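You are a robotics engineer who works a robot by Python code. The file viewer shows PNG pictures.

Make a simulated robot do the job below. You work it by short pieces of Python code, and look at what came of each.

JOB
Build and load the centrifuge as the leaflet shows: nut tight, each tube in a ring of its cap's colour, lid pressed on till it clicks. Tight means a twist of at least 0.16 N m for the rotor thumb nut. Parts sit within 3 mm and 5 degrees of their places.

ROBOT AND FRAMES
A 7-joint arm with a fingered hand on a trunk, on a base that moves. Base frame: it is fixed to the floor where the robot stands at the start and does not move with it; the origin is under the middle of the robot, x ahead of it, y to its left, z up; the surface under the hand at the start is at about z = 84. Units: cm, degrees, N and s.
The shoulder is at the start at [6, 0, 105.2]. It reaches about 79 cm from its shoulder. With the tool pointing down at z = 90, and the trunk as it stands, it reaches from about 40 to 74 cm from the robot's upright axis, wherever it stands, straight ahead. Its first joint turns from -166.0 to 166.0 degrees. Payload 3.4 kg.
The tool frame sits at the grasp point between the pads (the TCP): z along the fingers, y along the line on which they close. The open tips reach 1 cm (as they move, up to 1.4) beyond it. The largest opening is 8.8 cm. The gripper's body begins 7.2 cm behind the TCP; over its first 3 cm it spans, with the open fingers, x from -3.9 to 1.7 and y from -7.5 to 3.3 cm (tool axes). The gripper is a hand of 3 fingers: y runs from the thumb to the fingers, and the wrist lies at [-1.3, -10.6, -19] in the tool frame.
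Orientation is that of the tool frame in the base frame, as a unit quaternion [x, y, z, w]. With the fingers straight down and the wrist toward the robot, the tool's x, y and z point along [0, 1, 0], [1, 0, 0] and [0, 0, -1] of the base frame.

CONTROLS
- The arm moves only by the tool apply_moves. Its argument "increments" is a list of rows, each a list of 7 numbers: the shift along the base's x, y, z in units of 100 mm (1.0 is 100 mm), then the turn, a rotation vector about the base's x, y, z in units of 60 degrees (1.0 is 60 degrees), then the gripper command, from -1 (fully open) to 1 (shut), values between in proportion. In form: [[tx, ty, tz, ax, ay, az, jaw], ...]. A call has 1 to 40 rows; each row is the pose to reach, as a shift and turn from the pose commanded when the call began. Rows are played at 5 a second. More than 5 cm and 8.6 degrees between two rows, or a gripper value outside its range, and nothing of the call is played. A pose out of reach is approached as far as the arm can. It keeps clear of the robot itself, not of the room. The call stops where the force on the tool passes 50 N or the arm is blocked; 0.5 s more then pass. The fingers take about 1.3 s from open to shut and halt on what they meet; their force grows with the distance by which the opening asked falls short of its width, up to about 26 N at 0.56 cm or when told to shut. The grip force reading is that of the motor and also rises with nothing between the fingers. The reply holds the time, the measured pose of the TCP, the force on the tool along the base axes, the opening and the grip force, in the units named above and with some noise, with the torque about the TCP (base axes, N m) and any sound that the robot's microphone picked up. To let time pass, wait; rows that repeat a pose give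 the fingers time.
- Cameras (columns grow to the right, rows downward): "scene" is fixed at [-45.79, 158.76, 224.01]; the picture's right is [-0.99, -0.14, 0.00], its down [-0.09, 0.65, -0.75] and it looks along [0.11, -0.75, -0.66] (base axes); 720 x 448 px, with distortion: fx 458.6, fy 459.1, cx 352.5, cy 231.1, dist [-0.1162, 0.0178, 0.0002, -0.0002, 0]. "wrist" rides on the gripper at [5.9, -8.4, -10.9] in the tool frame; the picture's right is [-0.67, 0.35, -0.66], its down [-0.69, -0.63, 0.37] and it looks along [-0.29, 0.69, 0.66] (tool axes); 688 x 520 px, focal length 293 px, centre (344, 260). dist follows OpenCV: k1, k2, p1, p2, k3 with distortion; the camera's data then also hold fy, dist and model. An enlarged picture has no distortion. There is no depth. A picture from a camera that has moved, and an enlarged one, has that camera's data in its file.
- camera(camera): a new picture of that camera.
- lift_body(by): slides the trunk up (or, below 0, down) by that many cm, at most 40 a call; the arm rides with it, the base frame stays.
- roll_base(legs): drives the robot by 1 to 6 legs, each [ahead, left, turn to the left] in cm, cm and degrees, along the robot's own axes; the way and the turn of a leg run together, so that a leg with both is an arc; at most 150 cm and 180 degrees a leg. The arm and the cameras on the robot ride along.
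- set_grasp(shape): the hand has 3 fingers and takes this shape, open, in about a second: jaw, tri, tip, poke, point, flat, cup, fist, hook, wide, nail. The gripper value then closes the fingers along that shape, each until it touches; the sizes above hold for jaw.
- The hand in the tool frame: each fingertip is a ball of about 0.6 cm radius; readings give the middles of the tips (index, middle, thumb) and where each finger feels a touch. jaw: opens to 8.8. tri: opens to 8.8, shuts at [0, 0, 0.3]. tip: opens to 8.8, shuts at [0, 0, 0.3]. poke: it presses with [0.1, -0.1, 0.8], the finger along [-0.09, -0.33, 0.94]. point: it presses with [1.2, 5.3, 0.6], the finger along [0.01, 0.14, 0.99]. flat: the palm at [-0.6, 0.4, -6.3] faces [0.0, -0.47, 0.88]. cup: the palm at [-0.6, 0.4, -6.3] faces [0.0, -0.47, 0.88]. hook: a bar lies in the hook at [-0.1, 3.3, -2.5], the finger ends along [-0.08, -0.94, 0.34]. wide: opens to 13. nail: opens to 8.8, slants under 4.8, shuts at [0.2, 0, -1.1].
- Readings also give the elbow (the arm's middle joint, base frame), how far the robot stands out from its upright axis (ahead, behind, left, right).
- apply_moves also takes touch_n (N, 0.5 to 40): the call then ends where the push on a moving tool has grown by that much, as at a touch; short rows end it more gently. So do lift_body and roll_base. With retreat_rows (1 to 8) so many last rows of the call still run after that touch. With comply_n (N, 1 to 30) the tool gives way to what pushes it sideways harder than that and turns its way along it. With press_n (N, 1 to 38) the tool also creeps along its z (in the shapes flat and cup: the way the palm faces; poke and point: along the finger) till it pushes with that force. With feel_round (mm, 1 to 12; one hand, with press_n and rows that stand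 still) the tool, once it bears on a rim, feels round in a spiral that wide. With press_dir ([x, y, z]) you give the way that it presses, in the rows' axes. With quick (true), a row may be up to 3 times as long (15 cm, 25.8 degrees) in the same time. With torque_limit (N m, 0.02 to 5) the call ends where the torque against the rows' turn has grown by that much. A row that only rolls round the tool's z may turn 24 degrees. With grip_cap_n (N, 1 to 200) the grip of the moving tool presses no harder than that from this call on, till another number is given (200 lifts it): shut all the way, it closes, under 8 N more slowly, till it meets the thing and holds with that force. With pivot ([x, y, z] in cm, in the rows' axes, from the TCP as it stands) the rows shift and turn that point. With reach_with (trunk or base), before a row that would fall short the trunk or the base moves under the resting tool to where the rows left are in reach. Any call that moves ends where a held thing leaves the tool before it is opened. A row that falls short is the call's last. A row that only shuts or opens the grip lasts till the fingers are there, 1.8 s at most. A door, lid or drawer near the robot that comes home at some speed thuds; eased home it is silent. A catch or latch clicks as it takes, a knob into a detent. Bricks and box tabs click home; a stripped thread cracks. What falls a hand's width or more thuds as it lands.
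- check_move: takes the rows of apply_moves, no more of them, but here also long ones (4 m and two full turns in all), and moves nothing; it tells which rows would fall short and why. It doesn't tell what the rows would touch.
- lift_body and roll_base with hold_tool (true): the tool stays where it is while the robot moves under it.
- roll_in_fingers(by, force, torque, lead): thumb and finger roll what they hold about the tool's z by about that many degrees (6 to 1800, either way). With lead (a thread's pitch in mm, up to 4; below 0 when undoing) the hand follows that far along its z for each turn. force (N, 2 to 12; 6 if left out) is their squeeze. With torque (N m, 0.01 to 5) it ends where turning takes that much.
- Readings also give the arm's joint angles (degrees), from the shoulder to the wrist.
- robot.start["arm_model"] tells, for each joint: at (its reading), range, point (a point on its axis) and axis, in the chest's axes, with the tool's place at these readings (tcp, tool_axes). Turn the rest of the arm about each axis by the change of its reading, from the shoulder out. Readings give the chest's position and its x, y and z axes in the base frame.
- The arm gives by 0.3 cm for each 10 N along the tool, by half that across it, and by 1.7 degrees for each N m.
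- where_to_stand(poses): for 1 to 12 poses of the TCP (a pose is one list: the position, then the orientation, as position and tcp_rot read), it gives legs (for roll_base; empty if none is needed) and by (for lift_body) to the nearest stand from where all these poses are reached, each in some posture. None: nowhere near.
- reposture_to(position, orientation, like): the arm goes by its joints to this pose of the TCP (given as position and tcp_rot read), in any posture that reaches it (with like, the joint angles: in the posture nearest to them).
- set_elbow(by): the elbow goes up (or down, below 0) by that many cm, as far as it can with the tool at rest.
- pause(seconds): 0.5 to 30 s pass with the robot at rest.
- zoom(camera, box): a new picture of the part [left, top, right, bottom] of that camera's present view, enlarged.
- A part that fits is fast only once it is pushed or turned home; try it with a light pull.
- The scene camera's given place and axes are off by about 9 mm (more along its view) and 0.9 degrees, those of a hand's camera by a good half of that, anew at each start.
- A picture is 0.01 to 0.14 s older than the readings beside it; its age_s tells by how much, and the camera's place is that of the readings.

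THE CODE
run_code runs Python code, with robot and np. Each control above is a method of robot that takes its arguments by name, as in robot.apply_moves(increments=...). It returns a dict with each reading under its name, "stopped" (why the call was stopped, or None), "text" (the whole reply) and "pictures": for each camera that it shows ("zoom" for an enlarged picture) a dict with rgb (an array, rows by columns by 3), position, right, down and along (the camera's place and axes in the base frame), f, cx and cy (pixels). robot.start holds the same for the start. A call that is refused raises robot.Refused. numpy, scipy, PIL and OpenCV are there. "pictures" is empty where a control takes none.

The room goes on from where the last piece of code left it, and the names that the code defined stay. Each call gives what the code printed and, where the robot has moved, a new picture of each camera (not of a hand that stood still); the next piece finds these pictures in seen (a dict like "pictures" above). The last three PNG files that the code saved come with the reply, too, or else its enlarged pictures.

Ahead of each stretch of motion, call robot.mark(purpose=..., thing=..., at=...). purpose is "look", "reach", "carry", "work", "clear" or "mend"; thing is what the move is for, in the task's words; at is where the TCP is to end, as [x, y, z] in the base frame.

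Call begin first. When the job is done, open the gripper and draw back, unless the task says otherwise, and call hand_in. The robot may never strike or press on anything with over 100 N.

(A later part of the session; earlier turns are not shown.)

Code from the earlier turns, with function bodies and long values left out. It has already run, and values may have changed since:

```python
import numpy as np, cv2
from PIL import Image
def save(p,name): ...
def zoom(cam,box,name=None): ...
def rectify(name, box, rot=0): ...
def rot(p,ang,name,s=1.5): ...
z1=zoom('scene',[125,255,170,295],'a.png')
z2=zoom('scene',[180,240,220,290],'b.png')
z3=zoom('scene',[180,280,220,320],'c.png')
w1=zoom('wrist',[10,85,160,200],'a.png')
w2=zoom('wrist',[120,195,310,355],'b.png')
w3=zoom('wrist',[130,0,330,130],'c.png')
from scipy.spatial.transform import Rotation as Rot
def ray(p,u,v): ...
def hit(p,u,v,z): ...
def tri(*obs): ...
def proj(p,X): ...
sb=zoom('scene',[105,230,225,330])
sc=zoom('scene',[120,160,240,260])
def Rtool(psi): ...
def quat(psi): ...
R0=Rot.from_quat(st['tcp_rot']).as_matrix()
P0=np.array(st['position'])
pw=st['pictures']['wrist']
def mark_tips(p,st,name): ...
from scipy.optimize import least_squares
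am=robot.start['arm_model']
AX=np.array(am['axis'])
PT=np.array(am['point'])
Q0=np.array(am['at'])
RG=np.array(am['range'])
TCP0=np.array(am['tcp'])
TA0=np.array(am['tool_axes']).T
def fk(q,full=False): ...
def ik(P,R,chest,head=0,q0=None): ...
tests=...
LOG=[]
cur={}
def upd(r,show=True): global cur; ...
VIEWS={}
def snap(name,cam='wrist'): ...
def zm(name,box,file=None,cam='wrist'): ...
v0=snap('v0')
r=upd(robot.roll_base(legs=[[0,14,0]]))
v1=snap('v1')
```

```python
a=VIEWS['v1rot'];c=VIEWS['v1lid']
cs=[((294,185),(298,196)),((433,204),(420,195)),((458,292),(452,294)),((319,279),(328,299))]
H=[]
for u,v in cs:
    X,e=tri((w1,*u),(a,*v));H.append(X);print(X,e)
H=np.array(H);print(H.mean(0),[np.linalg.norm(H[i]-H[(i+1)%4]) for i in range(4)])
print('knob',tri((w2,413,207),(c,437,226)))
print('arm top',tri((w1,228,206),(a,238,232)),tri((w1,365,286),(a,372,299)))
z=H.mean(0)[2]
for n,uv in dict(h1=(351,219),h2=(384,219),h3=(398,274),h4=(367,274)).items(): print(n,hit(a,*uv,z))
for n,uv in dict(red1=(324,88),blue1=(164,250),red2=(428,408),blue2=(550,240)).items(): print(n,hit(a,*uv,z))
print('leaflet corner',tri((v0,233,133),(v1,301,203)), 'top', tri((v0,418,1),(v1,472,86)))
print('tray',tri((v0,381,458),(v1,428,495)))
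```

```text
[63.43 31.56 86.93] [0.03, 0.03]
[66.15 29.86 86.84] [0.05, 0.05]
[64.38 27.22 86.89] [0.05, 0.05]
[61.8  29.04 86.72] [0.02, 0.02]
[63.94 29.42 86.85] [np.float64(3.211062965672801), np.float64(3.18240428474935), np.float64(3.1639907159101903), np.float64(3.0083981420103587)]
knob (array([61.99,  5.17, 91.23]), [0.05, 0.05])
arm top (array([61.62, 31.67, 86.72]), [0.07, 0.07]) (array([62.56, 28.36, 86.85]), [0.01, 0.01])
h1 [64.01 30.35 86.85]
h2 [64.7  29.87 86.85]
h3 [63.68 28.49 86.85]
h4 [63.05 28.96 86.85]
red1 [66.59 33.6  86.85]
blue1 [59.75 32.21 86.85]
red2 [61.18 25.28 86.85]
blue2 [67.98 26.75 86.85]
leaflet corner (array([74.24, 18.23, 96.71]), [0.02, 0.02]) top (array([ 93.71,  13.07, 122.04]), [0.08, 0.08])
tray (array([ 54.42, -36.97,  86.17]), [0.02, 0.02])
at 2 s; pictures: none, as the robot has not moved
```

```python
from scipy.interpolate import CubicSpline, PchipInterpolator
from scipy.spatial.transform import Slerp
CMD={'P':np.array([46.5,14.9,118.1]),'R':Rtool(0.0),'j':-1.0}
def jaw_for(w): return float(np.clip(1-2*w/8.8,-1,1))
def path_rows(pts,R1=None,j1=None,v=3.5,w=7.0,nmin=2,jfrac=(0,1),rfrac=(0,1),ease=True,hold=0):
    P0=CMD['P'];R0=CMD['R'];j0=CMD['j']
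    if R1 is None:R1=R0
    if j1 is None:j1=j0
    pts=np.vstack([P0]+[np.array(p,float) for p in pts])
    seg=np.linalg.norm(np.diff(pts,axis=0),axis=1); s=np.r_[0,np.cumsum(np.maximum(seg,1e-4))]; L=s[-1]
    f=PchipInterpolator(s/L,pts,axis=0)
    rv=Rot.from_matrix(R1@R0.T).as_rotvec(); ang=np.degrees(np.linalg.norm(rv))
    for n in range(nmin,41):
        t=np.arange(1,n+1)/n
        if ease: t=0.35*t+0.65*(3*t**2-2*t**3)
        X=f(t); tr=np.clip((t-rfrac[0])/(rfrac[1]-rfrac[0]),0,1); tj=np.clip((t-jfrac[0])/(jfrac[1]-jfrac[0]),0,1)
        if np.linalg.norm(np.diff(np.vstack([P0,X]),axis=0),axis=1).max()<=v and np.diff(np.r_[0,tr]).max()*ang<=w: break
    rows=[list((X[i]-P0)/10)+list(np.degrees(rv)*tr[i]/60)+[j0+(j1-j0)*tj[i]] for i in range(n)]
    rows+= [rows[-1]]*hold
    return [[float(x) for x in r] for r in rows],pts[-1],R1,j1
def go(pts,psi=None,R=None,j=None,v=3.5,w=7.0,nmin=2,jfrac=(0,1),rfrac=(0,1),ease=True,hold=0,**kw):
    if np.ndim(pts[0])==0: pts=[pts]
    if psi is not None: R=Rtool(psi)
    rows,P,R1,j1=path_rows(pts,R,j,v,w,nmin,jfrac,rfrac,ease,hold)
    r=upd(robot.apply_moves(increments=rows,**kw))
    if r['stopped'] or 'press_n' in kw or 'comply_n' in kw:
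        CMD['P']=np.array(r['position']); CMD['R']=Rot.from_quat(r['tcp_rot']).as_matrix() if 'comply_n' in kw or 'torque_limit' in kw else R1
    else: CMD['P']=P;CMD['R']=R1
    CMD['j']=j1
    print('   cmd',CMD['P'],'stopped',r['stopped'])
    return r
robot.mark(purpose='reach',thing='rotor',at=[63.9,29.45,86.3])
r=upd(robot.set_grasp(shape='tip')); print(r['fingertips'])
r=go([57,26,105],psi=28.4,j=jaw_for(6.0)); print(r['fingertips'],r['joint angles'])
v2=snap('v2'); print(v2['R'].T@(v2['position']-v2['P']))
```

```text
t 2.7 P [46.47, 14.99, 118.11] psi 0.0 z [0.003, -0.003, -1.0] F [0.0, -0.1, 0.1] T [0.0, 0.0, 0.01] w 8.33 gf 0.0 | 
[[-0.04, 4.87, 0.19], [-0.74, -0.25, -3.82], [-0.01, -4.96, 0.13]]
t 5.6 P [56.98, 26.07, 105.08] psi 28.2 z [0.005, -0.003, -1.0] F [-0.5, -0.5, -0.7] T [0.06, 0.01, -0.01] w 6.11 gf 0.0 | joints allow a turn about the tool's z of: [110.0, -70.0]
   cmd [ 57.  26. 105.] stopped None
[[0.04, 3.57, 0.42], [-0.71, -0.34, -3.9], [0.04, -3.53, 0.3]] [-5.1, 19.1, 3.3, 85.8, 16.8, 41.1, -29.9]
[  5.76  -8.38 -10.98]
at 6 s; pictures: scene, wrist
```

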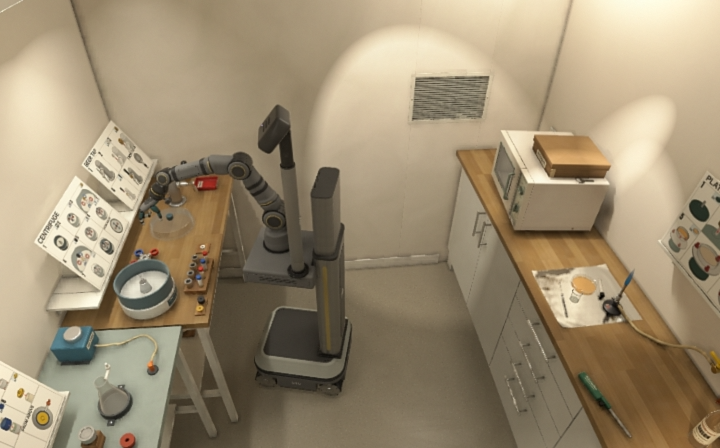

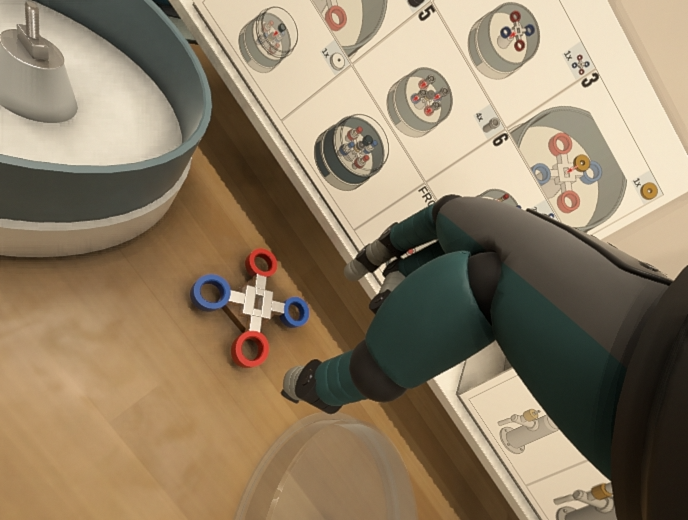

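```python
a=zm('v2sp',[0,0,110,85],'a.png'); b=zm('v2rot',[180,243,330,373],'b.png'); c=zm('v2bowl',[0,0,300,270],'c.png')
d=zm('v2leaf',[480,80,680,240])
```

```text
at 6 s; pictures: a.png, b.png, c.png
```

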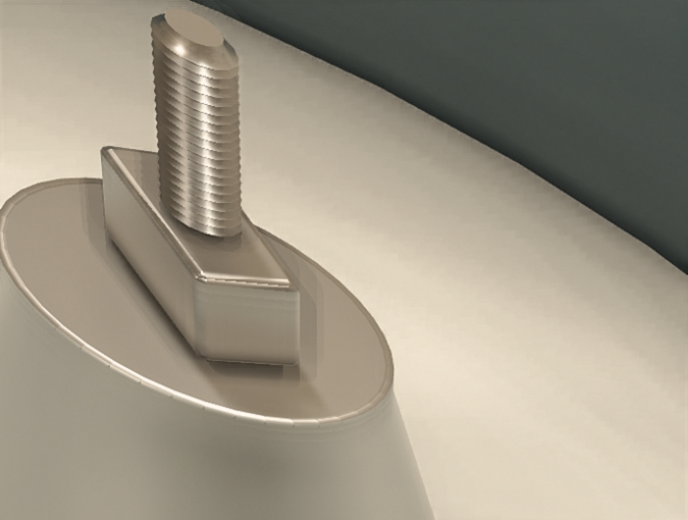

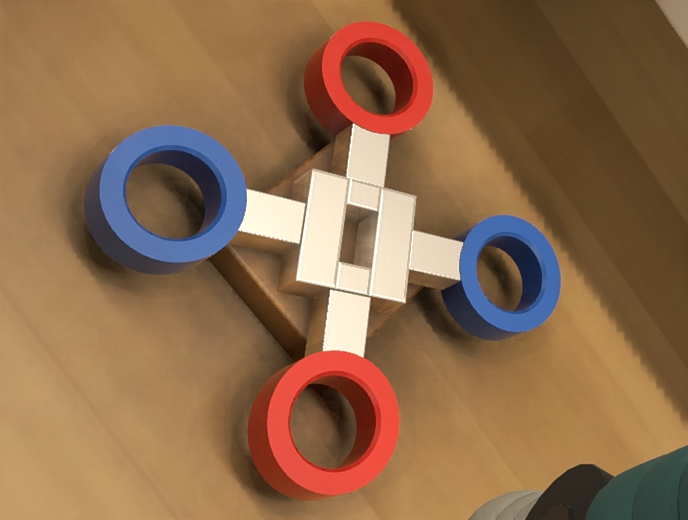

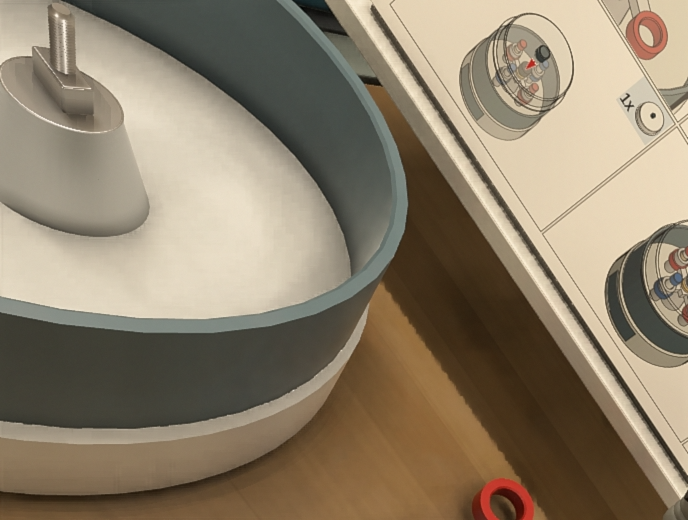

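```python
VIEWS.update(w1=w1,w2=w2,w3=w3,sb=sb,sc=sc,z1=z1,z2=z2,z3=z3)
OBS=[]
def ob(pt,view,u,v,s=1.5): OBS.append((pt,view,float(u),float(v),s))
for i,(p,q,r_) in enumerate([((294,185),(298,196),(312,169)),((433,204),(420,195),(417,195)),((458,292),(452,294),(406,302)),((319,279),(328,299),(296,281))]):
    ob('hub%d'%i,'w1',*p);ob('hub%d'%i,'v1rot',*q);ob('hub%d'%i,'v2rot',*r_)
ob('knob','w2',413,207);ob('knob','v1lid',437,226);ob('knob','sc',317,250)
for n,a,b,c in [('red1',(334,96),(324,88),(377,78)),('blue1',(137,210),(164,250),(173,192)),('red2',(416,383),(428,408),(333,420)),('blue2',(573,263),(550,240),(510,273))]:
    ob(n,'w1',*a,3);ob(n,'v1rot',*b,3);ob(n,'v2rot',*c,3)
ob('red2','sb',319,93);ob('blue2','sb',246,97)
ob('pin','v2sp',194,28);ob('pin','z1',282,238)
ob('k0','v2sp',104,149);ob('k1','v2sp',197,281);ob('k2','v2sp',299,288)
ob('k0','z1',285,294,3);ob('k2','z1',300,266,6);ob('k1','z1',320,265,3)
ob('leafc','v0',233,133,1);ob('leafc','v1',301,203,1)
ob('white','v1',103,408,0.7);ob('white','z2',386,60,2)
CAM_T=np.array([5.9,-8.4,-10.9])
_c=[(VIEWS[k]['R'].T@np.array([VIEWS[k]['right'],VIEWS[k]['down'],VIEWS[k]['along']]).T) for k in ('v0','v1','v2')]
for c in _c: print(c.T.round(4).tolist())
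CAM_R=Rot.from_matrix(np.array(_c)).mean().as_matrix()
print([VIEWS[k]['R'].T@(VIEWS[k]['position']-VIEWS[k]['P']) for k in ('v0','v1','v2')])
for l in LOG:
    p,R=fk(np.array(l['joint angles'])); C=np.array(l['chest axes']).T
    print(l['position'],C@p+l['chest position'],l['tcp_rot'],Rot.from_matrix(C@R).as_quat().round(4).tolist())
```

```text
[[-0.6694, 0.3502, -0.6553], [-0.6861, -0.6297, 0.3644], [-0.2851, 0.6935, 0.6618]]
[[-0.6696, 0.3497, -0.6553], [-0.686, -0.6294, 0.3651], [-0.2848, 0.694, 0.6613]]
[[-0.6709, 0.3494, -0.6541], [-0.6851, -0.6296, 0.3665], [-0.2837, 0.694, 0.6618]]
[array([  5.93,  -8.4 , -11.18]), array([  5.8 ,  -8.36, -10.88]), array([  5.76,  -8.38, -10.98])]
[46.46, 0.77, 118.1] [ 46.69   0.74 118.27] [0.707, 0.707, 0.0, 0.001] [0.7071, 0.7071, 0.0006, 0.0006]
[46.51, 14.98, 118.11] [ 46.61  14.87 118.24] [0.707, 0.707, 0.0, 0.002] [0.7071, 0.7071, 0.0006, 0.0007]
[46.47, 14.99, 118.11] [ 46.56  14.93 118.24] [0.707, 0.707, 0.0, 0.002] [0.7065, 0.7077, 0.0005, 0.0007]
[56.98, 26.07, 105.08] [ 57.06  25.94 105.05] [0.513, 0.858, 0.0, 0.003] [0.5122, 0.8589, -0.0004, 0.0018]
at 6 s; pictures: none, as the robot has not moved
```

```python
CAL={'t':np.zeros(3),'r':np.zeros(3),'st':np.zeros(3),'sr':np.zeros(3),'v':{}}
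def isscene(p): return abs(p['position'][0]+45.79)<0.1
def vkey(p): return tuple(np.round(p['P'],2))
def axes(p): return np.array([p['right'],p['down'],p['along']]).T
def campose(p,cal=None):
    cal=cal or CAL
    A=axes(p)
    if isscene(p): return p['position']+cal['st'],Rot.from_rotvec(cal['sr']).as_matrix()@A
    Rt=Rot.from_matrix([A@CAM_R.T,p['R']]).mean().as_matrix()
    dv=cal['v'].get(vkey(p),np.zeros(6))
    Rt=Rot.from_rotvec(dv[3:]).as_matrix()@Rt
    return p['P']+dv[:3]+Rt@(CAM_T+cal['t']),Rt@Rot.from_rotvec(cal['r']).as_matrix()@CAM_R
def C(name,cal=None):
    p=VIEWS[name] if isinstance(name,str) else name; o,A=campose(p,cal); q=dict(p); q['position']=o;q['right'],q['down'],q['along']=A.T; return q
PTS={}
def ba(verbose=True,zpri={}):
    names=sorted({o[0] for o in OBS if sum(1 for q in OBS if q[0]==o[0])>1})
    obs=[o for o in OBS if o[0] in names]
    vs=sorted({o[1] for o in obs}); keys=sorted({vkey(VIEWS[v]) for v in vs if not isscene(VIEWS[v])})
    X0=[PTS[n] if n in PTS else tri(*[(C(o[1]),o[2],o[3]) for o in obs if o[0]==n])[0] for n in names]
    def unpack(x):
        cal={'t':x[0:3],'r':x[3:6],'st':x[6:9],'sr':x[9:12],'v':{k:x[12+6*i:18+6*i] for i,k in enumerate(keys)}}
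        return cal,dict(zip(names,x[12+6*len(keys):].reshape(-1,3)))
    def res(x,raw=False):
        cal,X=unpack(x); cams={v:C(v,cal) for v in vs}
        e=[(proj(cams[o[1]],X[o[0]])-o[2:4])/(1 if raw else o[4]) for o in obs]
        if raw: return e
        pr=[x[0:3]/0.3,x[3:6]/np.radians(0.35),x[6:9]/0.8,x[9:12]/np.radians(0.6)]+[np.r_[cal['v'][k][:3]/0.04,cal['v'][k][3:]/np.radians(0.07)] for k in keys]
        pr+=[[(X[n][2]-z)/s] for n,(z,s) in zpri.items()]
        return np.concatenate(e+pr)
    x0=np.r_[CAL['t'],CAL['r'],CAL['st'],CAL['sr'],np.concatenate([CAL['v'].get(k,np.zeros(6)) for k in keys]),np.ravel(X0)]
    s=least_squares(res,x0,loss='soft_l1',f_scale=2,x_scale='jac',max_nfev=30)
    cal,X=unpack(s.x); CAL.update(cal); PTS.update(X)
    sd=np.sqrt(np.diag(np.linalg.inv(s.jac.T@s.jac)))
    print('mount t',CAL['t'],'+-',sd[:3],'r deg',np.degrees(CAL['r']),'+-',np.degrees(sd[3:6]),'scene',CAL['st'],np.degrees(CAL['sr']),'cost',round(s.cost,1),len(obs))
    if verbose:
        for i,n in enumerate(names):
            if verbose is True or n.startswith(verbose): print(' ',n,X[n],'+-',sd[12+6*len(keys)+3*i:][:3])
    for o,e in zip(obs,res(s.x,True)):
        if np.linalg.norm(e)>2.5*o[4]: print('  resid',o[:2],e)
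ba()
```

```text
mount t [ 0.02 -0.01  0.07] +- [0.23 0.22 0.3 ] r deg [-0.22  0.09 -0.09] +- [0.26 0.21 0.24] scene [-0.07  0.03  0.51] [-0.41  0.16 -0.33] cost 16.8 41
  blue1 [60.06 32.54 86.36] +- [0.29 0.24 0.48]
  blue2 [68.37 27.   86.52] +- [0.3  0.26 0.41]
  hub0 [63.83 31.94 86.38] +- [0.29 0.24 0.44]
  hub1 [66.59 30.22 86.32] +- [0.31 0.25 0.43]
  hub2 [64.76 27.52 86.43] +- [0.29 0.24 0.41]
  hub3 [62.06 29.28 86.4 ] +- [0.28 0.23 0.42]
  k0 [51.16 51.12 95.48] +- [0.2  0.27 0.34]
  k1 [51.48 49.62 95.47] +- [0.2  0.27 0.34]
  k2 [52.29 49.78 95.54] +- [0.21 0.3  0.36]
  knob [62.17  5.3  91.04] +- [0.32 0.27 0.42]
  leafc [74.58 18.43 96.44] +- [0.63 0.31 0.62]
  pin [51.72 50.45 97.66] +- [0.2  0.27 0.33]
  red1 [66.86 33.91 86.6 ] +- [0.35 0.27 0.5 ]
  red2 [61.38 25.53 86.65] +- [0.26 0.24 0.4 ]
  white [41.12 18.38 85.53] +- [0.22 0.21 0.45]
  resid ('k0', 'z1') [20.5   1.89]
at 6 s; pictures: none, as the robot has not moved
```

```python
OBS[:]=[o for o in OBS if not(o[0][0]=='k' and o[0]!='knob' and o[1]=='z1')]
def vert(view,top,u,v):
    o,d=ray(C(view),u,v); t=((top[:2]-o[:2])@d[:2])/(d[:2]@d[:2]); X=o+t*d; return X
print('hub bottom',vert('v2rot',PTS['hub3'],279,290),vert('v1rot',PTS['hub3'],329,318))
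hc=np.mean([PTS['hub%d'%i] for i in range(4)],0);print(hc)
r=go([hc[0],hc[1],89.5],psi=26.5,j=jaw_for(4.9),v=3.0); print(r['fingertips'])
snap('v3'); a=zm('v3rot',[225,215,405,395],'a.png')
def tips(view,file):
    p=C(view); im=p['rgb'].copy(); R=Rot.from_quat(cur['tcp_rot']).as_matrix()
    for t in cur['fingertips']:
        X=p['P']+R@np.array(t); uv=proj(p,X); rr=0.6*p['f']/((X-p['position'])@p['along'])
        cv2.circle(im,(int(uv[0]),int(uv[1])),int(rr),(255,0,0),1)
    for n,X in PTS.items():
        uv=proj(p,X)
        if np.all(abs(uv)<2000): cv2.drawMarker(im,(int(uv[0]),int(uv[1])),(0,255,0),cv2.MARKER_CROSS,8,1)
    Image.fromarray(im).save(file)
tips('v3rot','b.png')
```

```text
hub bottom [62.06 29.26 85.37] [62.13 29.08 85.56]
[64.31 29.74 86.38]
t 7.6 P [64.45, 29.87, 89.62] psi 26.5 z [0.002, -0.001, -1.0] F [-0.3, -0.2, -0.5] T [0.01, -0.01, 0.01] w 4.77 gf 0.1 | joints allow a turn about the tool's z of: [80.0, -40.0]
   cmd [64.31 29.74 89.5 ] stopped None
[[-0.03, 3.04, 0.31], [-0.66, -0.34, -3.98], [-0.03, -3.08, 0.31]]
at 8 s; pictures: scene, wrist, a.png, b.png
```

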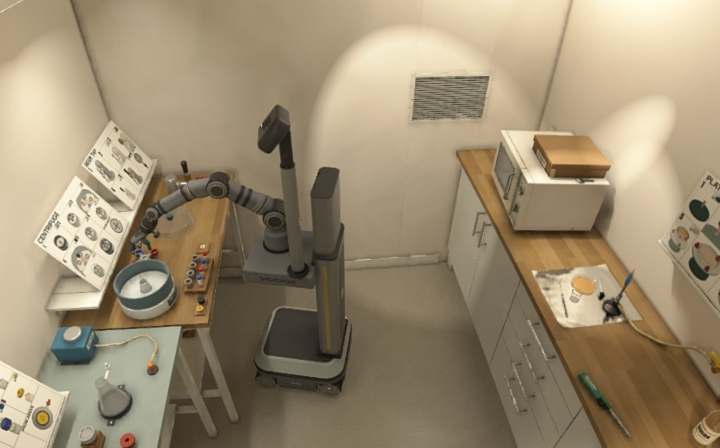

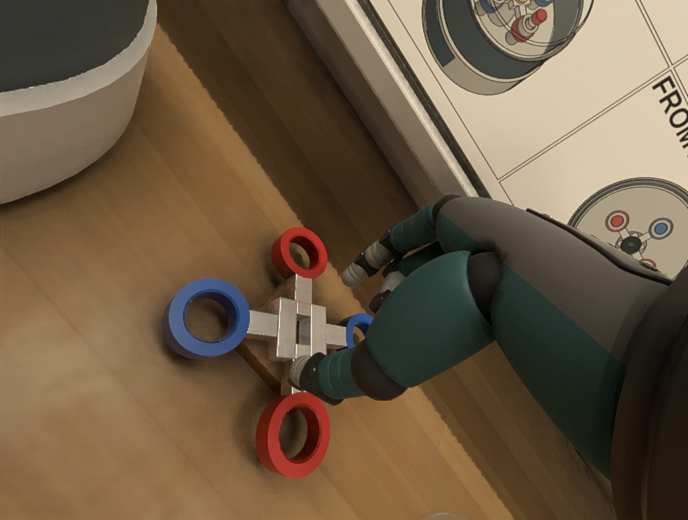

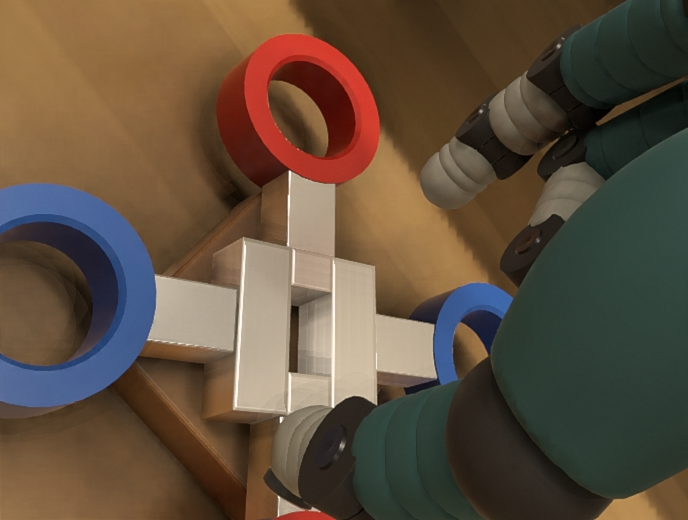

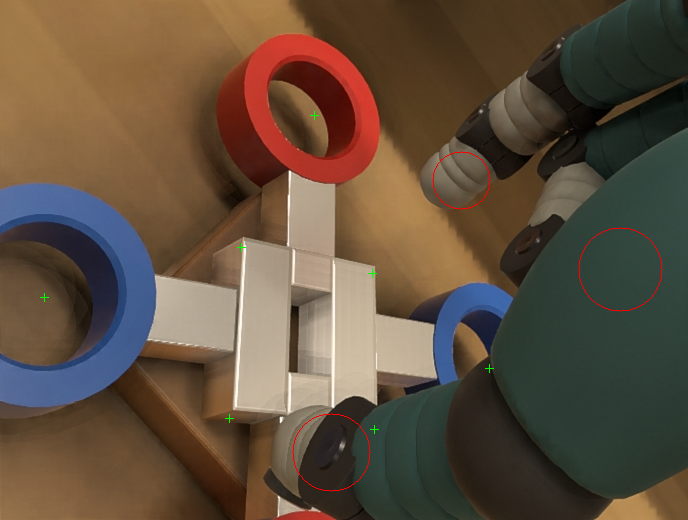

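```python
ob('hub0','v3rot',243,238);ob('hub1','v3rot',375,266);ob('hub3','v3rot',234,410);ob('red1','v3rot',315,107,3)
TIPOBS=[]
def ba(verbose=True,zpri={}):
    names=sorted({o[0] for o in OBS if sum(1 for q in OBS if q[0]==o[0])>1})
    obs=[o for o in OBS if o[0] in names]
    vs=sorted({o[1] for o in obs}); keys=sorted({vkey(VIEWS[v]) for v in vs if not isscene(VIEWS[v])})
    X0=[PTS[n] if n in PTS else tri(*[(C(o[1]),o[2],o[3]) for o in obs if o[0]==n])[0] for n in names]
    def unpack(x):
        cal={'t':x[0:3],'r':x[3:6],'st':x[6:9],'sr':x[9:12],'v':{k:x[12+6*i:18+6*i] for i,k in enumerate(keys)}}
        return cal,dict(zip(names,x[12+6*len(keys):].reshape(-1,3)))
    def res(x,raw=False):
        cal,X=unpack(x); cams={v:C(v,cal) for v in vs}
        e=[(proj(cams[o[1]],X[o[0]])-o[2:4])/(1 if raw else o[4]) for o in obs]
        A=Rot.from_rotvec(cal['r']).as_matrix()@CAM_R
        for v,t,u,vv,s in TIPOBS:
            d=A.T@(np.array(t)-CAM_T-cal['t']); p=VIEWS[v]
            e.append((np.array([p['cx']+p['f']*d[0]/d[2]-u,p['cy']+p['f']*d[1]/d[2]-vv]))/(1 if raw else s))
        if raw: return e
        pr=[x[0:3]/0.3,x[3:6]/np.radians(0.35),x[6:9]/0.8,x[9:12]/np.radians(0.6)]+[np.r_[cal['v'][k][:3]/0.04,cal['v'][k][3:]/np.radians(0.07)] for k in keys]
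        pr+=[[(X[n][2]-z)/s] for n,(z,s) in zpri.items()]
        return np.concatenate(e+pr)
    x0=np.r_[CAL['t'],CAL['r'],CAL['st'],CAL['sr'],np.concatenate([CAL['v'].get(k,np.zeros(6)) for k in keys]),np.ravel(X0)]
    s=least_squares(res,x0,loss='soft_l1',f_scale=2,x_scale='jac',max_nfev=30)
    cal,X=unpack(s.x); CAL.update(cal); PTS.update(X)
    sd=np.sqrt(np.diag(np.linalg.inv(s.jac.T@s.jac)))
    print('mount t',CAL['t'],'+-',sd[:3],'r deg',np.degrees(CAL['r']),'+-',np.degrees(sd[3:6]),'scene',CAL['st'],np.degrees(CAL['sr']),'cost',round(s.cost,1),len(obs))
    if verbose:
        for i,n in enumerate(names):
            if verbose is True or n.startswith(verbose): print(' ',n,X[n],'+-',sd[12+6*len(keys)+3*i:][:3])
    E=res(s.x,True)
    for o,e in zip(obs,E):
        if np.linalg.norm(e)>2.5*o[4]: print('  resid',o[:2],e)
    print('  tips',E[len(obs):])
ba('hub')
TIPOBS+=[('v3rot',[-0.03,3.04,0.31],449,181,4),('v3rot',[-0.03,-3.08,0.31],314,448,8)]
ba()
a=zm('v3i',[320,235,400,300]); tips('v3i','a.png'); a=zm('v3t',[265,335,345,410]); tips('v3t','b.png')
```

```text
mount t [-0.13 -0.09  0.06] +- [0.22 0.19 0.3 ] r deg [-0.51  0.19 -0.21] +- [0.16 0.16 0.21] scene [-0.19  0.04  0.45] [-0.43  0.1  -0.3 ] cost 7.0 39
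  hub0 [63.98 31.97 86.43] +- [0.25 0.22 0.38]
  hub1 [66.72 30.23 86.44] +- [0.25 0.23 0.35]
  hub2 [64.89 27.52 86.53] +- [0.25 0.23 0.37]
  hub3 [62.17 29.27 86.53] +- [0.22 0.22 0.35]
  tips []
mount t [-0.17 -0.05 -0.1 ] +- [0.11 0.13 0.16] r deg [-0.53  0.2  -0.24] +- [0.14 0.15 0.17] scene [-0.18  0.06  0.51] [-0.45  0.08 -0.3 ] cost 7.3 39
  blue1 [60.23 32.52 86.63] +- [0.22 0.12 0.35]
  blue2 [68.56 27.   86.79] +- [0.23 0.11 0.28]
  hub0 [64.03 31.96 86.6 ] +- [0.21 0.08 0.28]
  hub1 [66.77 30.22 86.61] +- [0.21 0.08 0.25]
  hub2 [64.95 27.51 86.69] +- [0.21 0.09 0.27]
  hub3 [62.23 29.26 86.69] +- [0.19 0.08 0.25]
  knob [62.41  5.24 91.23] +- [0.24 0.13 0.31]
  leafc [74.77 18.41 96.75] +- [0.6  0.18 0.54]
  pin [51.81 50.46 97.89] +- [0.16 0.16 0.2 ]
  red1 [67.08 33.95 86.82] +- [0.27 0.11 0.32]
  red2 [61.57 25.51 86.89] +- [0.2  0.1  0.28]
  white [41.31 18.3  85.7 ] +- [0.16 0.12 0.37]
  tips [array([ 0.05, -0.68]), array([2.1 , 1.18])]
at 8 s; pictures: a.png, b.png
```

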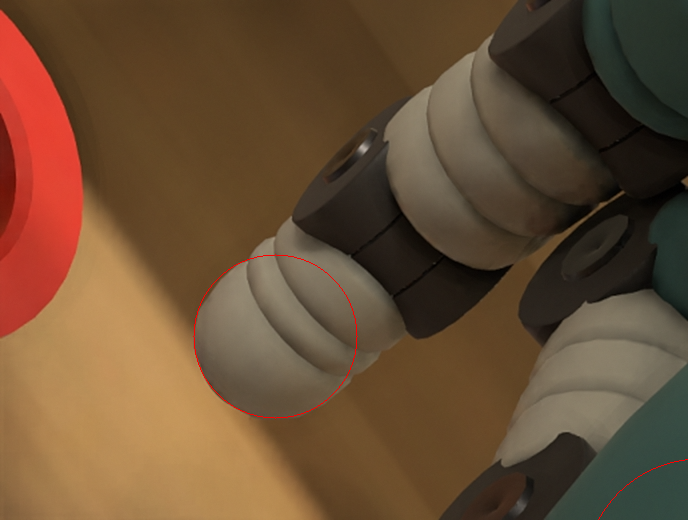

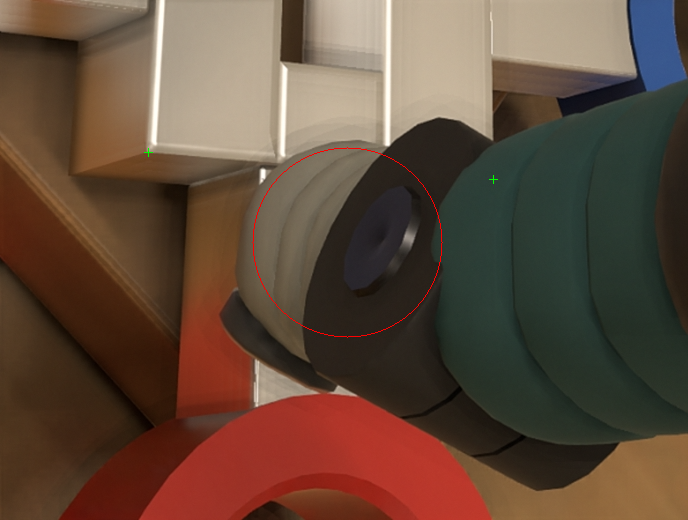

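```python
r=go([64.37,29.62,86.3],v=1.0,touch_n=2.5); print(r['fingertips'])
snap('v4'); a=zm('v4rot',[250,225,420,395],'a.png')
```

```text
t 9.4 P [64.5, 29.65, 86.49] psi 26.5 z [0.002, -0.001, -1.0] F [0.7, -0.3, -0.5] T [0.0, -0.02, -0.03] w 4.78 gf 0.1 | joints allow a turn about the tool's z of: [80.0, -50.0]
   cmd [64.37 29.62 86.3 ] stopped None
[[-0.03, 3.04, 0.31], [-0.66, -0.34, -3.98], [-0.03, -3.08, 0.31]]
at 9 s; pictures: scene, wrist, a.png
```

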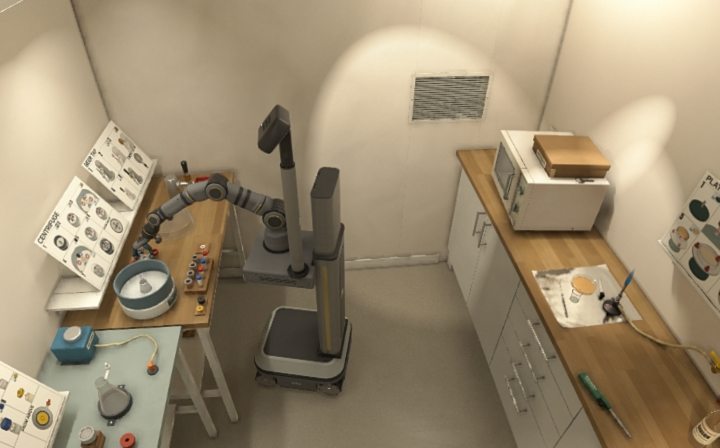

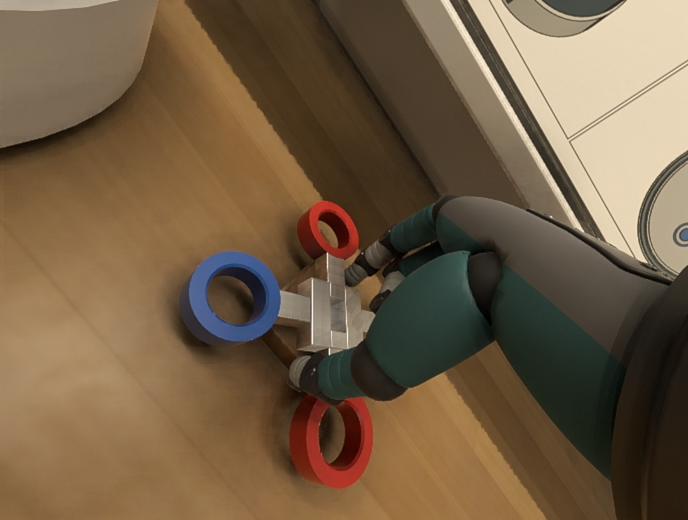

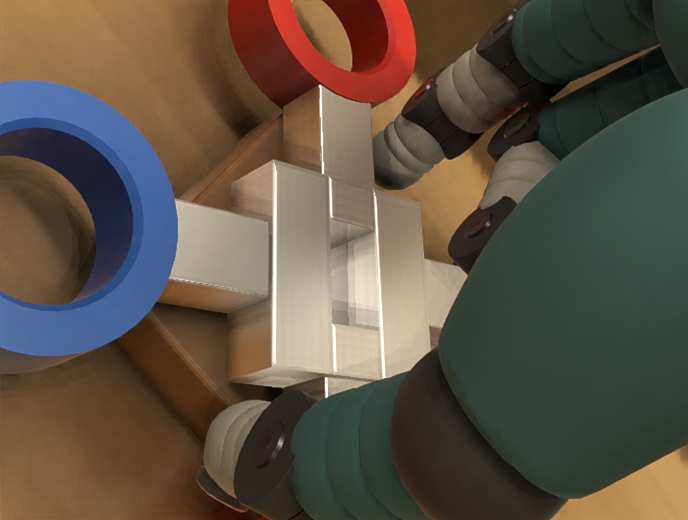

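```python
ob('hub0','v4rot',274,160);ob('hub1','v4rot',420,201);ob('hub3','v4rot',275,373)
ba('hub')
print('bottom',vert('v4rot',PTS['hub3'],228,380),vert('v4rot',PTS['hub0'],231,183))
R=Rot.from_quat(cur['tcp_rot']).as_matrix()
for i in range(4): print(R.T@(PTS['hub%d'%i]-cur['position']))
def hitc(view,u,v,z): return hit(C(view),u,v,z)
zt=np.mean([PTS['hub%d'%i][2] for i in range(4)])
print([hitc('v4rot',*uv,zt) for uv in [(331,219),(377,230),(382,331),(334,324)]])
```

```text
mount t [-0.14 -0.09 -0.17] +- [0.11 0.12 0.16] r deg [-0.47  0.21 -0.22] +- [0.13 0.14 0.17] scene [-0.1  -0.07  0.39] [-0.47  0.06 -0.34] cost 14.4 42
  hub0 [63.8  31.9  86.91] +- [0.2  0.08 0.24]
  hub1 [66.55 30.18 86.88] +- [0.2  0.08 0.21]
  hub2 [64.74 27.49 86.95] +- [0.2  0.09 0.25]
  hub3 [61.98 29.19 87.04] +- [0.18 0.08 0.23]
  tips [array([ 0.16, -0.4 ]), array([2.91, 0.01])]
bottom [62.   29.25 85.89] [63.8  31.93 85.72]
[ 2.32  0.38 -0.43]
[-0.44  2.07 -0.39]
[-2.04 -0.75 -0.46]
[ 0.71 -2.46 -0.56]
[array([64.32, 30.67, 86.95]), array([65.16, 30.14, 86.95]), array([64.25, 28.72, 86.95]), array([63.41, 29.24, 86.95])]
at 9 s; pictures: none, as the robot has not moved
```

```python
r=go([64.18,29.64,86.58],j=1.0,nmin=2,jfrac=(0.5,1),hold=4,grip_cap_n=14); print(r['fingertips'])
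snap('v5'); a=zm('v5rot',[250,225,420,395],'a.png')
```

```text
t 11.2 P [64.39, 29.63, 86.72] psi 26.5 z [0.003, -0.002, -1.0] F [-0.5, -0.6, 1.1] T [0.0, 0.02, 0.0] w 3.29 gf 6.4 | mean force: [0.28, 0.09, -0.19] / touch: [[-0.02, 2.02, 0.29], -, [0.19, -1.95, 0.27]] / joints allow a turn about the tool's z of: [80.0, -50.0]
   cmd [64.18 29.64 86.58] stopped None
[[-0.02, 2.3, 0.3], [-0.69, -0.25, -4.6], [-0.04, -2.36, 0.32]]
at 11 s; pictures: scene, wrist, a.png
```

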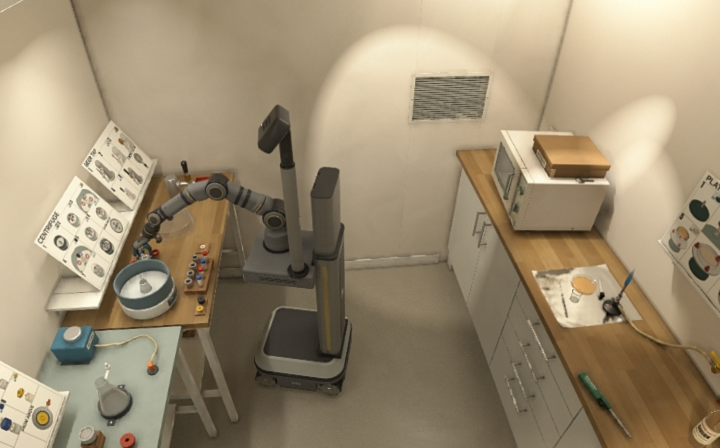

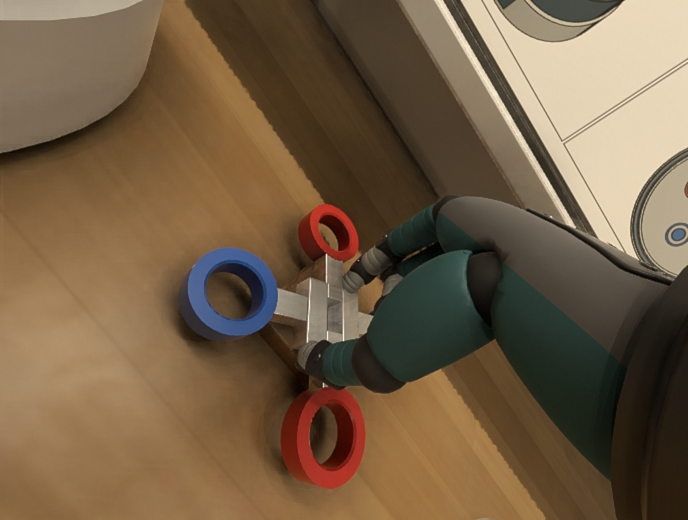

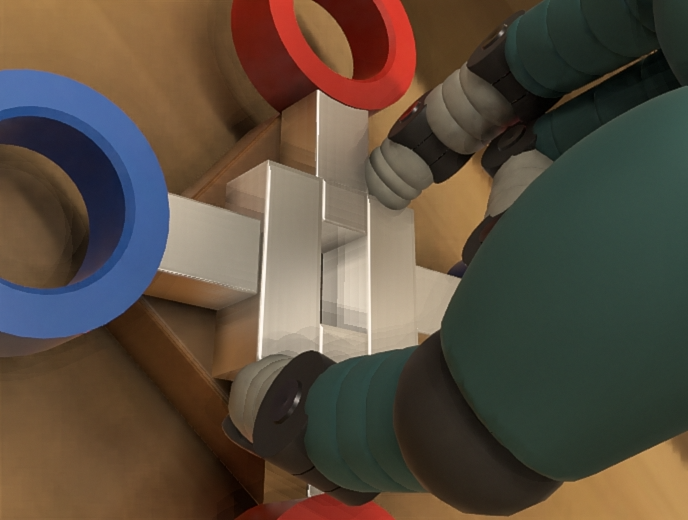

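```python
for z in (95.4,95.8):
    k=[hitc('v2sp',*uv,z) for uv in [(104,149),(197,281),(299,288)]]; print(k,np.degrees(np.arctan2(*(k[0]-k[1])[1::-1])),np.degrees(np.arctan2(*(k[2]-k[1])[1::-1])))
print(vert('v2sp',PTS['pin'],202,222))
robot.mark(purpose='carry',thing='rotor',at=[51.8,50.5,95.7])
r=go([[63.9,29.7,90],[61.5,32,99],[56,41,103]],psi=55,rfrac=(0.25,1),v=2.5); print(r['fingertips'],r['joint angles'])
snap('v6'); a=zm('v6rot',[250,225,420,395],'a.png'); uv=proj(C('v6'),PTS['pin']-[0,0,1.5]); print(uv); a=zm('v6sp',[uv[0]-50,uv[1]-45,uv[0]+50,uv[1]+45],'b.png')
```

```text
[array([51.27, 51.53, 95.4 ]), array([51.6 , 49.99, 95.4 ]), array([52.45, 50.23, 95.4 ])] 102.11355380711373 15.750379883937821
[array([51.19, 51.06, 95.8 ]), array([51.51, 49.55, 95.8 ]), array([52.34, 49.79, 95.8 ])] 102.11355380711387 15.750379883936969
[51.74 50.37 95.81]
t 14.5 P [56.14, 41.02, 103.05] psi 54.8 z [0.001, -0.003, -1.0] F [0.4, 0.0, -1.9] T [-0.02, 0.04, 0.01] w 3.0 gf 14.5 | touch: [[-0.12, 1.83, 0.27], -, [-0.03, -1.89, 0.27]] / joints allow a turn about the tool's z of: [100.0, -40.0]
   cmd [ 56.  41. 103.] stopped None
[[-0.08, 2.11, 0.25], [-0.62, -0.24, -4.89], [-0.05, -2.25, 0.23]] [-11.5, 33.9, 15.1, 68.6, 14.8, 47.5, -40.2]
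[213.68 199.89]
at 14 s; pictures: scene, wrist, a.png, b.png
```

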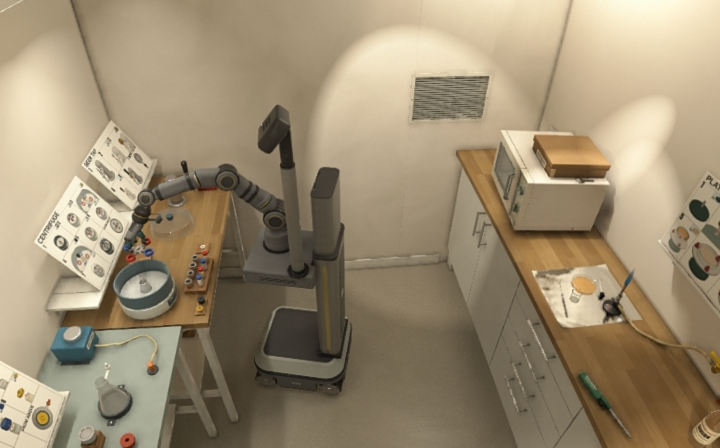

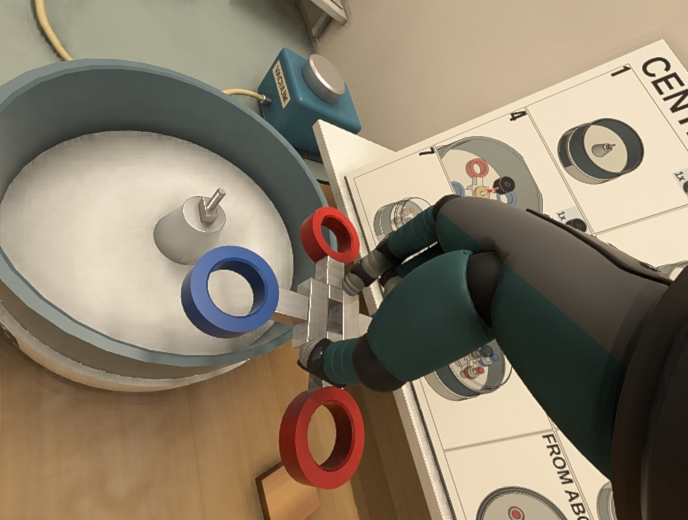

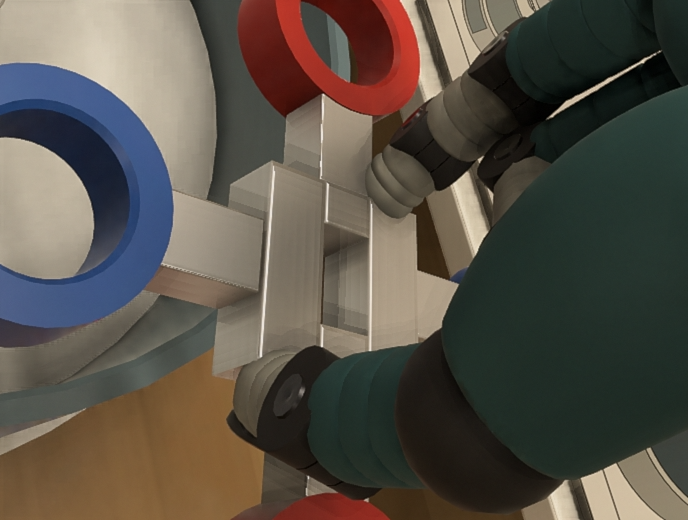

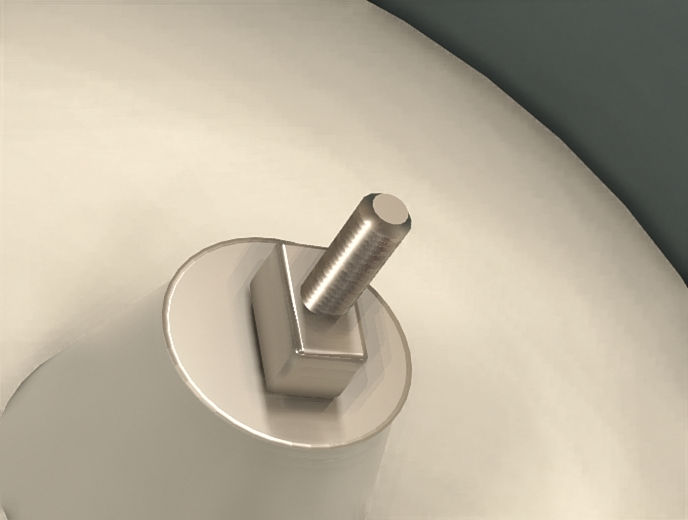

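```python
from scipy.ndimage import map_coordinates, gaussian_filter
ob('pin','v6sp',390,209);ob('k0','v6sp',284,243,2);ob('k1','v6sp',298,353,2);ob('k2','v6sp',367,359,2)
OBS[:]=[(o[0],o[1],103.,148.,2) if o[:2]==('k0','v2sp') else o for o in OBS]
ba(('k','pin','hub'))
k0,k1,k2=PTS['k0'],PTS['k1'],PTS['k2']
print(np.degrees(np.arctan2(*(k0-k1)[1::-1])),np.degrees(np.arctan2(*(k2-k1)[1::-1])),np.linalg.norm(k0-k1),np.linalg.norm(k2-k1),(k0+k2)/2)
print('key bottom',vert('v6sp',k1,268,392),vert('v2sp',k1,197,355))
def circ(c,r,a0=0,a1=360,n=72,R=np.eye(3)):
    a=np.radians(np.linspace(a0,a1,n)); return np.array(c)+(np.c_[r*np.cos(a),r*np.sin(a),0*a])@R.T
def line(a,b,n=12): return np.linspace(np.array(a,float),np.array(b,float),n)
_lab={}
def lab(view):
    p=VIEWS[view]
    if _lab.get(view,(None,))[0] is not p:
        L=cv2.cvtColor(p['rgb'],cv2.COLOR_RGB2LAB).astype(float); _lab[view]=(p,np.dstack([gaussian_filter(L[...,i],0.8) for i in range(3)]))
    return _lab[view][1]
def find_edges(view,uv,rad,thr=2.0):
    L=lab(view); t=np.gradient(uv,axis=0); t/=np.linalg.norm(t,axis=1)[:,None]+1e-9; n=np.c_[t[:,1],-t[:,0]]
    s=np.arange(-rad-1,rad+1.01,0.25); G=0
    prof=[]
    for c in range(3):
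        pr=0
        for dt in (-1.5,0,1.5):
            Q=uv[:,None,:]+s[None,:,None]*n[:,None,:]+dt*t[:,None,:]
            pr=pr+map_coordinates(L[...,c],[Q[...,1]-0.5,Q[...,0]-0.5],order=1,mode='nearest')/3
        G=G+(np.gradient(pr,axis=1)*4)**2
    G=np.sqrt(G)[:,4:-4]; s=s[4:-4]; i=(G*np.exp(-0.5*(s/(1.2*rad))**2)).argmax(1); g=G[np.arange(len(uv)),i]
    h,w=L.shape[:2]
    ok=(g>thr)&(i>0)&(i<len(s)-1)&(uv[:,0]>3)&(uv[:,0]<w-3)&(uv[:,1]>3)&(uv[:,1]<h-3)
    return uv+s[i][:,None]*n,n,ok
def edgefit(model,x0,rads=(8,5,3,2),prior=None,draw=None,thr=2.0):
    x=np.array(x0,float); cams={}
    for v,_ in model(x): cams[v]=C(v)
    for rad in rads:
        E=[find_edges(v,proj(cams[v],X),rad,thr) for v,X in model(x)]
        def res(y):
            r=[(((proj(cams[v],X)-e[0])*e[1]).sum(1))[e[2]] for (v,X),e in zip(model(y),E)]
            if prior is not None: r.append(np.atleast_1d(prior(y)))
            return np.concatenate(r)
        s=least_squares(res,x,loss='cauchy',f_scale=max(0.6,rad/4)); x=s.x
    print('fit',np.round(x,3).tolist(),'n',len(s.fun),'med',round(np.median(abs(s.fun)),2))
    if draw:
        ims=[]
        for vv in dict.fromkeys(v for v,_ in model(x)):
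            im=VIEWS[vv]['rgb'].copy()
            for v,X in model(x):
                if v==vv:
                    for u in proj(cams[v],X): cv2.circle(im,(int(u[0]*16-8),int(u[1]*16-8)),16,(0,255,0),-1,cv2.LINE_AA,4)
            ims.append(im)
        h=max(i.shape[0] for i in ims); Image.fromarray(np.hstack([np.pad(i,((0,h-i.shape[0]),(0,0),(0,0))) for i in ims[:3]])).save(draw)
    return x
def m_static(x):
    c=x[:3];Rz=Rot.from_euler('z',x[3],degrees=True).as_matrix();D,Ro=x[4:6];out=[]
    for v in ('v2rot','v3rot','v1rot'):
        for k in range(4):
            if v=='v3rot' and k>1: continue
            a=np.radians(90*k); out.append((v,circ(c+Rz@[D*np.cos(a),D*np.sin(a),0],Ro)))
    return out
xs=edgefit(m_static,[64.3,29.7,87.0,56.5,5,1.72],draw='a.png')
print(np.mean([PTS['hub%d'%i] for i in range(4)],0))
a=zm('v6all',[165,195,445,500],'b.png')
```

```text
mount t [-0.2   0.02 -0.04] +- [0.1  0.1  0.14] r deg [-0.51  0.21 -0.22] +- [0.12 0.13 0.14] scene [-0.08 -0.47  0.42] [-0.39  0.06 -0.28] cost 18.3 49
  hub0 [63.98 31.87 86.74] +- [0.18 0.07 0.22]
  hub1 [66.72 30.15 86.72] +- [0.17 0.08 0.2 ]
  hub2 [64.91 27.45 86.8 ] +- [0.18 0.08 0.23]
  hub3 [62.15 29.16 86.88] +- [0.15 0.07 0.21]
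  k0 [51.31 50.83 95.83] +- [0.13 0.17 0.23]
  k1 [51.65 49.45 95.71] +- [0.14 0.15 0.23]
  k2 [52.46 49.62 95.76] +- [0.14 0.15 0.23]
  knob [62.35  5.26 91.34] +- [0.22 0.12 0.29]
  pin [51.86 50.23 97.92] +- [0.13 0.14 0.2 ]
  tips [array([ 0.07, -0.75]), array([1.1 , 3.26])]
103.88959173053013 12.20751353185518 1.4283171004901396 0.8263125300120052 [51.88 50.23 95.8 ]
key bottom [51.65 49.45 94.69] [51.63 49.45 94.76]
fit [64.47, 29.655, 86.715, 57.077, 5.017, 1.806] n 693 med 0.25
[64.44 29.66 86.78]
at 14 s; pictures: b.png
```

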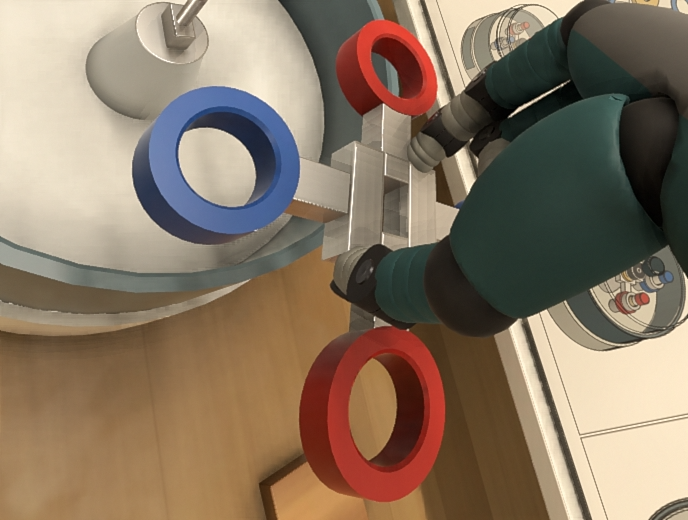

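```python
def toolpose(view):
    p=VIEWS[view]; o,A=campose(p); Rt=A@(Rot.from_rotvec(CAL['r']).as_matrix()@CAM_R).T
    return o-Rt@(CAM_T+CAL['t']),Rt
def fit_rotor(view,x0,draw='a.png',rads=(12,8,5,3,2)):
    def m(x):
        R=Rot.from_euler('zxy',x[3:6],degrees=True).as_matrix(); out=[]
        for k in range(3):
            a=np.radians(90*k); out.append((view,circ(x[:3]+R@[5.01*np.cos(a),5.01*np.sin(a),0],1.805,R=R)))
        return out
    x=edgefit(m,x0,rads=rads,draw=draw)
    R=Rot.from_euler('zxy',x[3:6],degrees=True).as_matrix(); P,Rt=toolpose(view)
    print('centre in tool',Rt.T@(x[:3]-P),'up in tool',(Rt.T@R[:,2]).round(3).tolist(),'up',R[:,2].round(3).tolist())
    return x,Rt.T@(x[:3]-P),Rt.T@R
x,rc,rR=fit_rotor('v6all',[56.2,41.05,103.1,83,0,0])
a=zm('v6bowl',[0,40,350,400]); 
def m(x): return [('v6bowl',circ(x[:3],x[3],n=200))]
Image.fromarray(a['rgb']).save('b.png')
for uv in [(110,60),(210,343+8),(327,200),(20,82),(50,333)]:
    print([hitc('v6',*uv,z) for z in (97,)], np.linalg.norm(hitc('v6',*uv,97)[:2]-PTS['pin'][:2]))
```

```text
fit [56.067, 40.967, 103.172, 81.056, -0.545, 0.352] n 216 med 0.23
centre in tool [ 0.01 -0.1  -0.1 ] up in tool [-0.002, 0.012, -1.0] up [0.006, 0.01, 1.0]
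[array([44.74, 57.88, 97.  ])] 10.453778782312202
[array([52.24, 40.28, 97.  ])] 9.95606875932058
[array([61.71, 54.08, 97.  ])] 10.576090407936526
[array([41.96, 53.28, 97.  ])] 10.361637883557842
[array([45.82, 40.96, 97.  ])] 11.065360587869089
at 14 s; pictures: a.png, b.png
```

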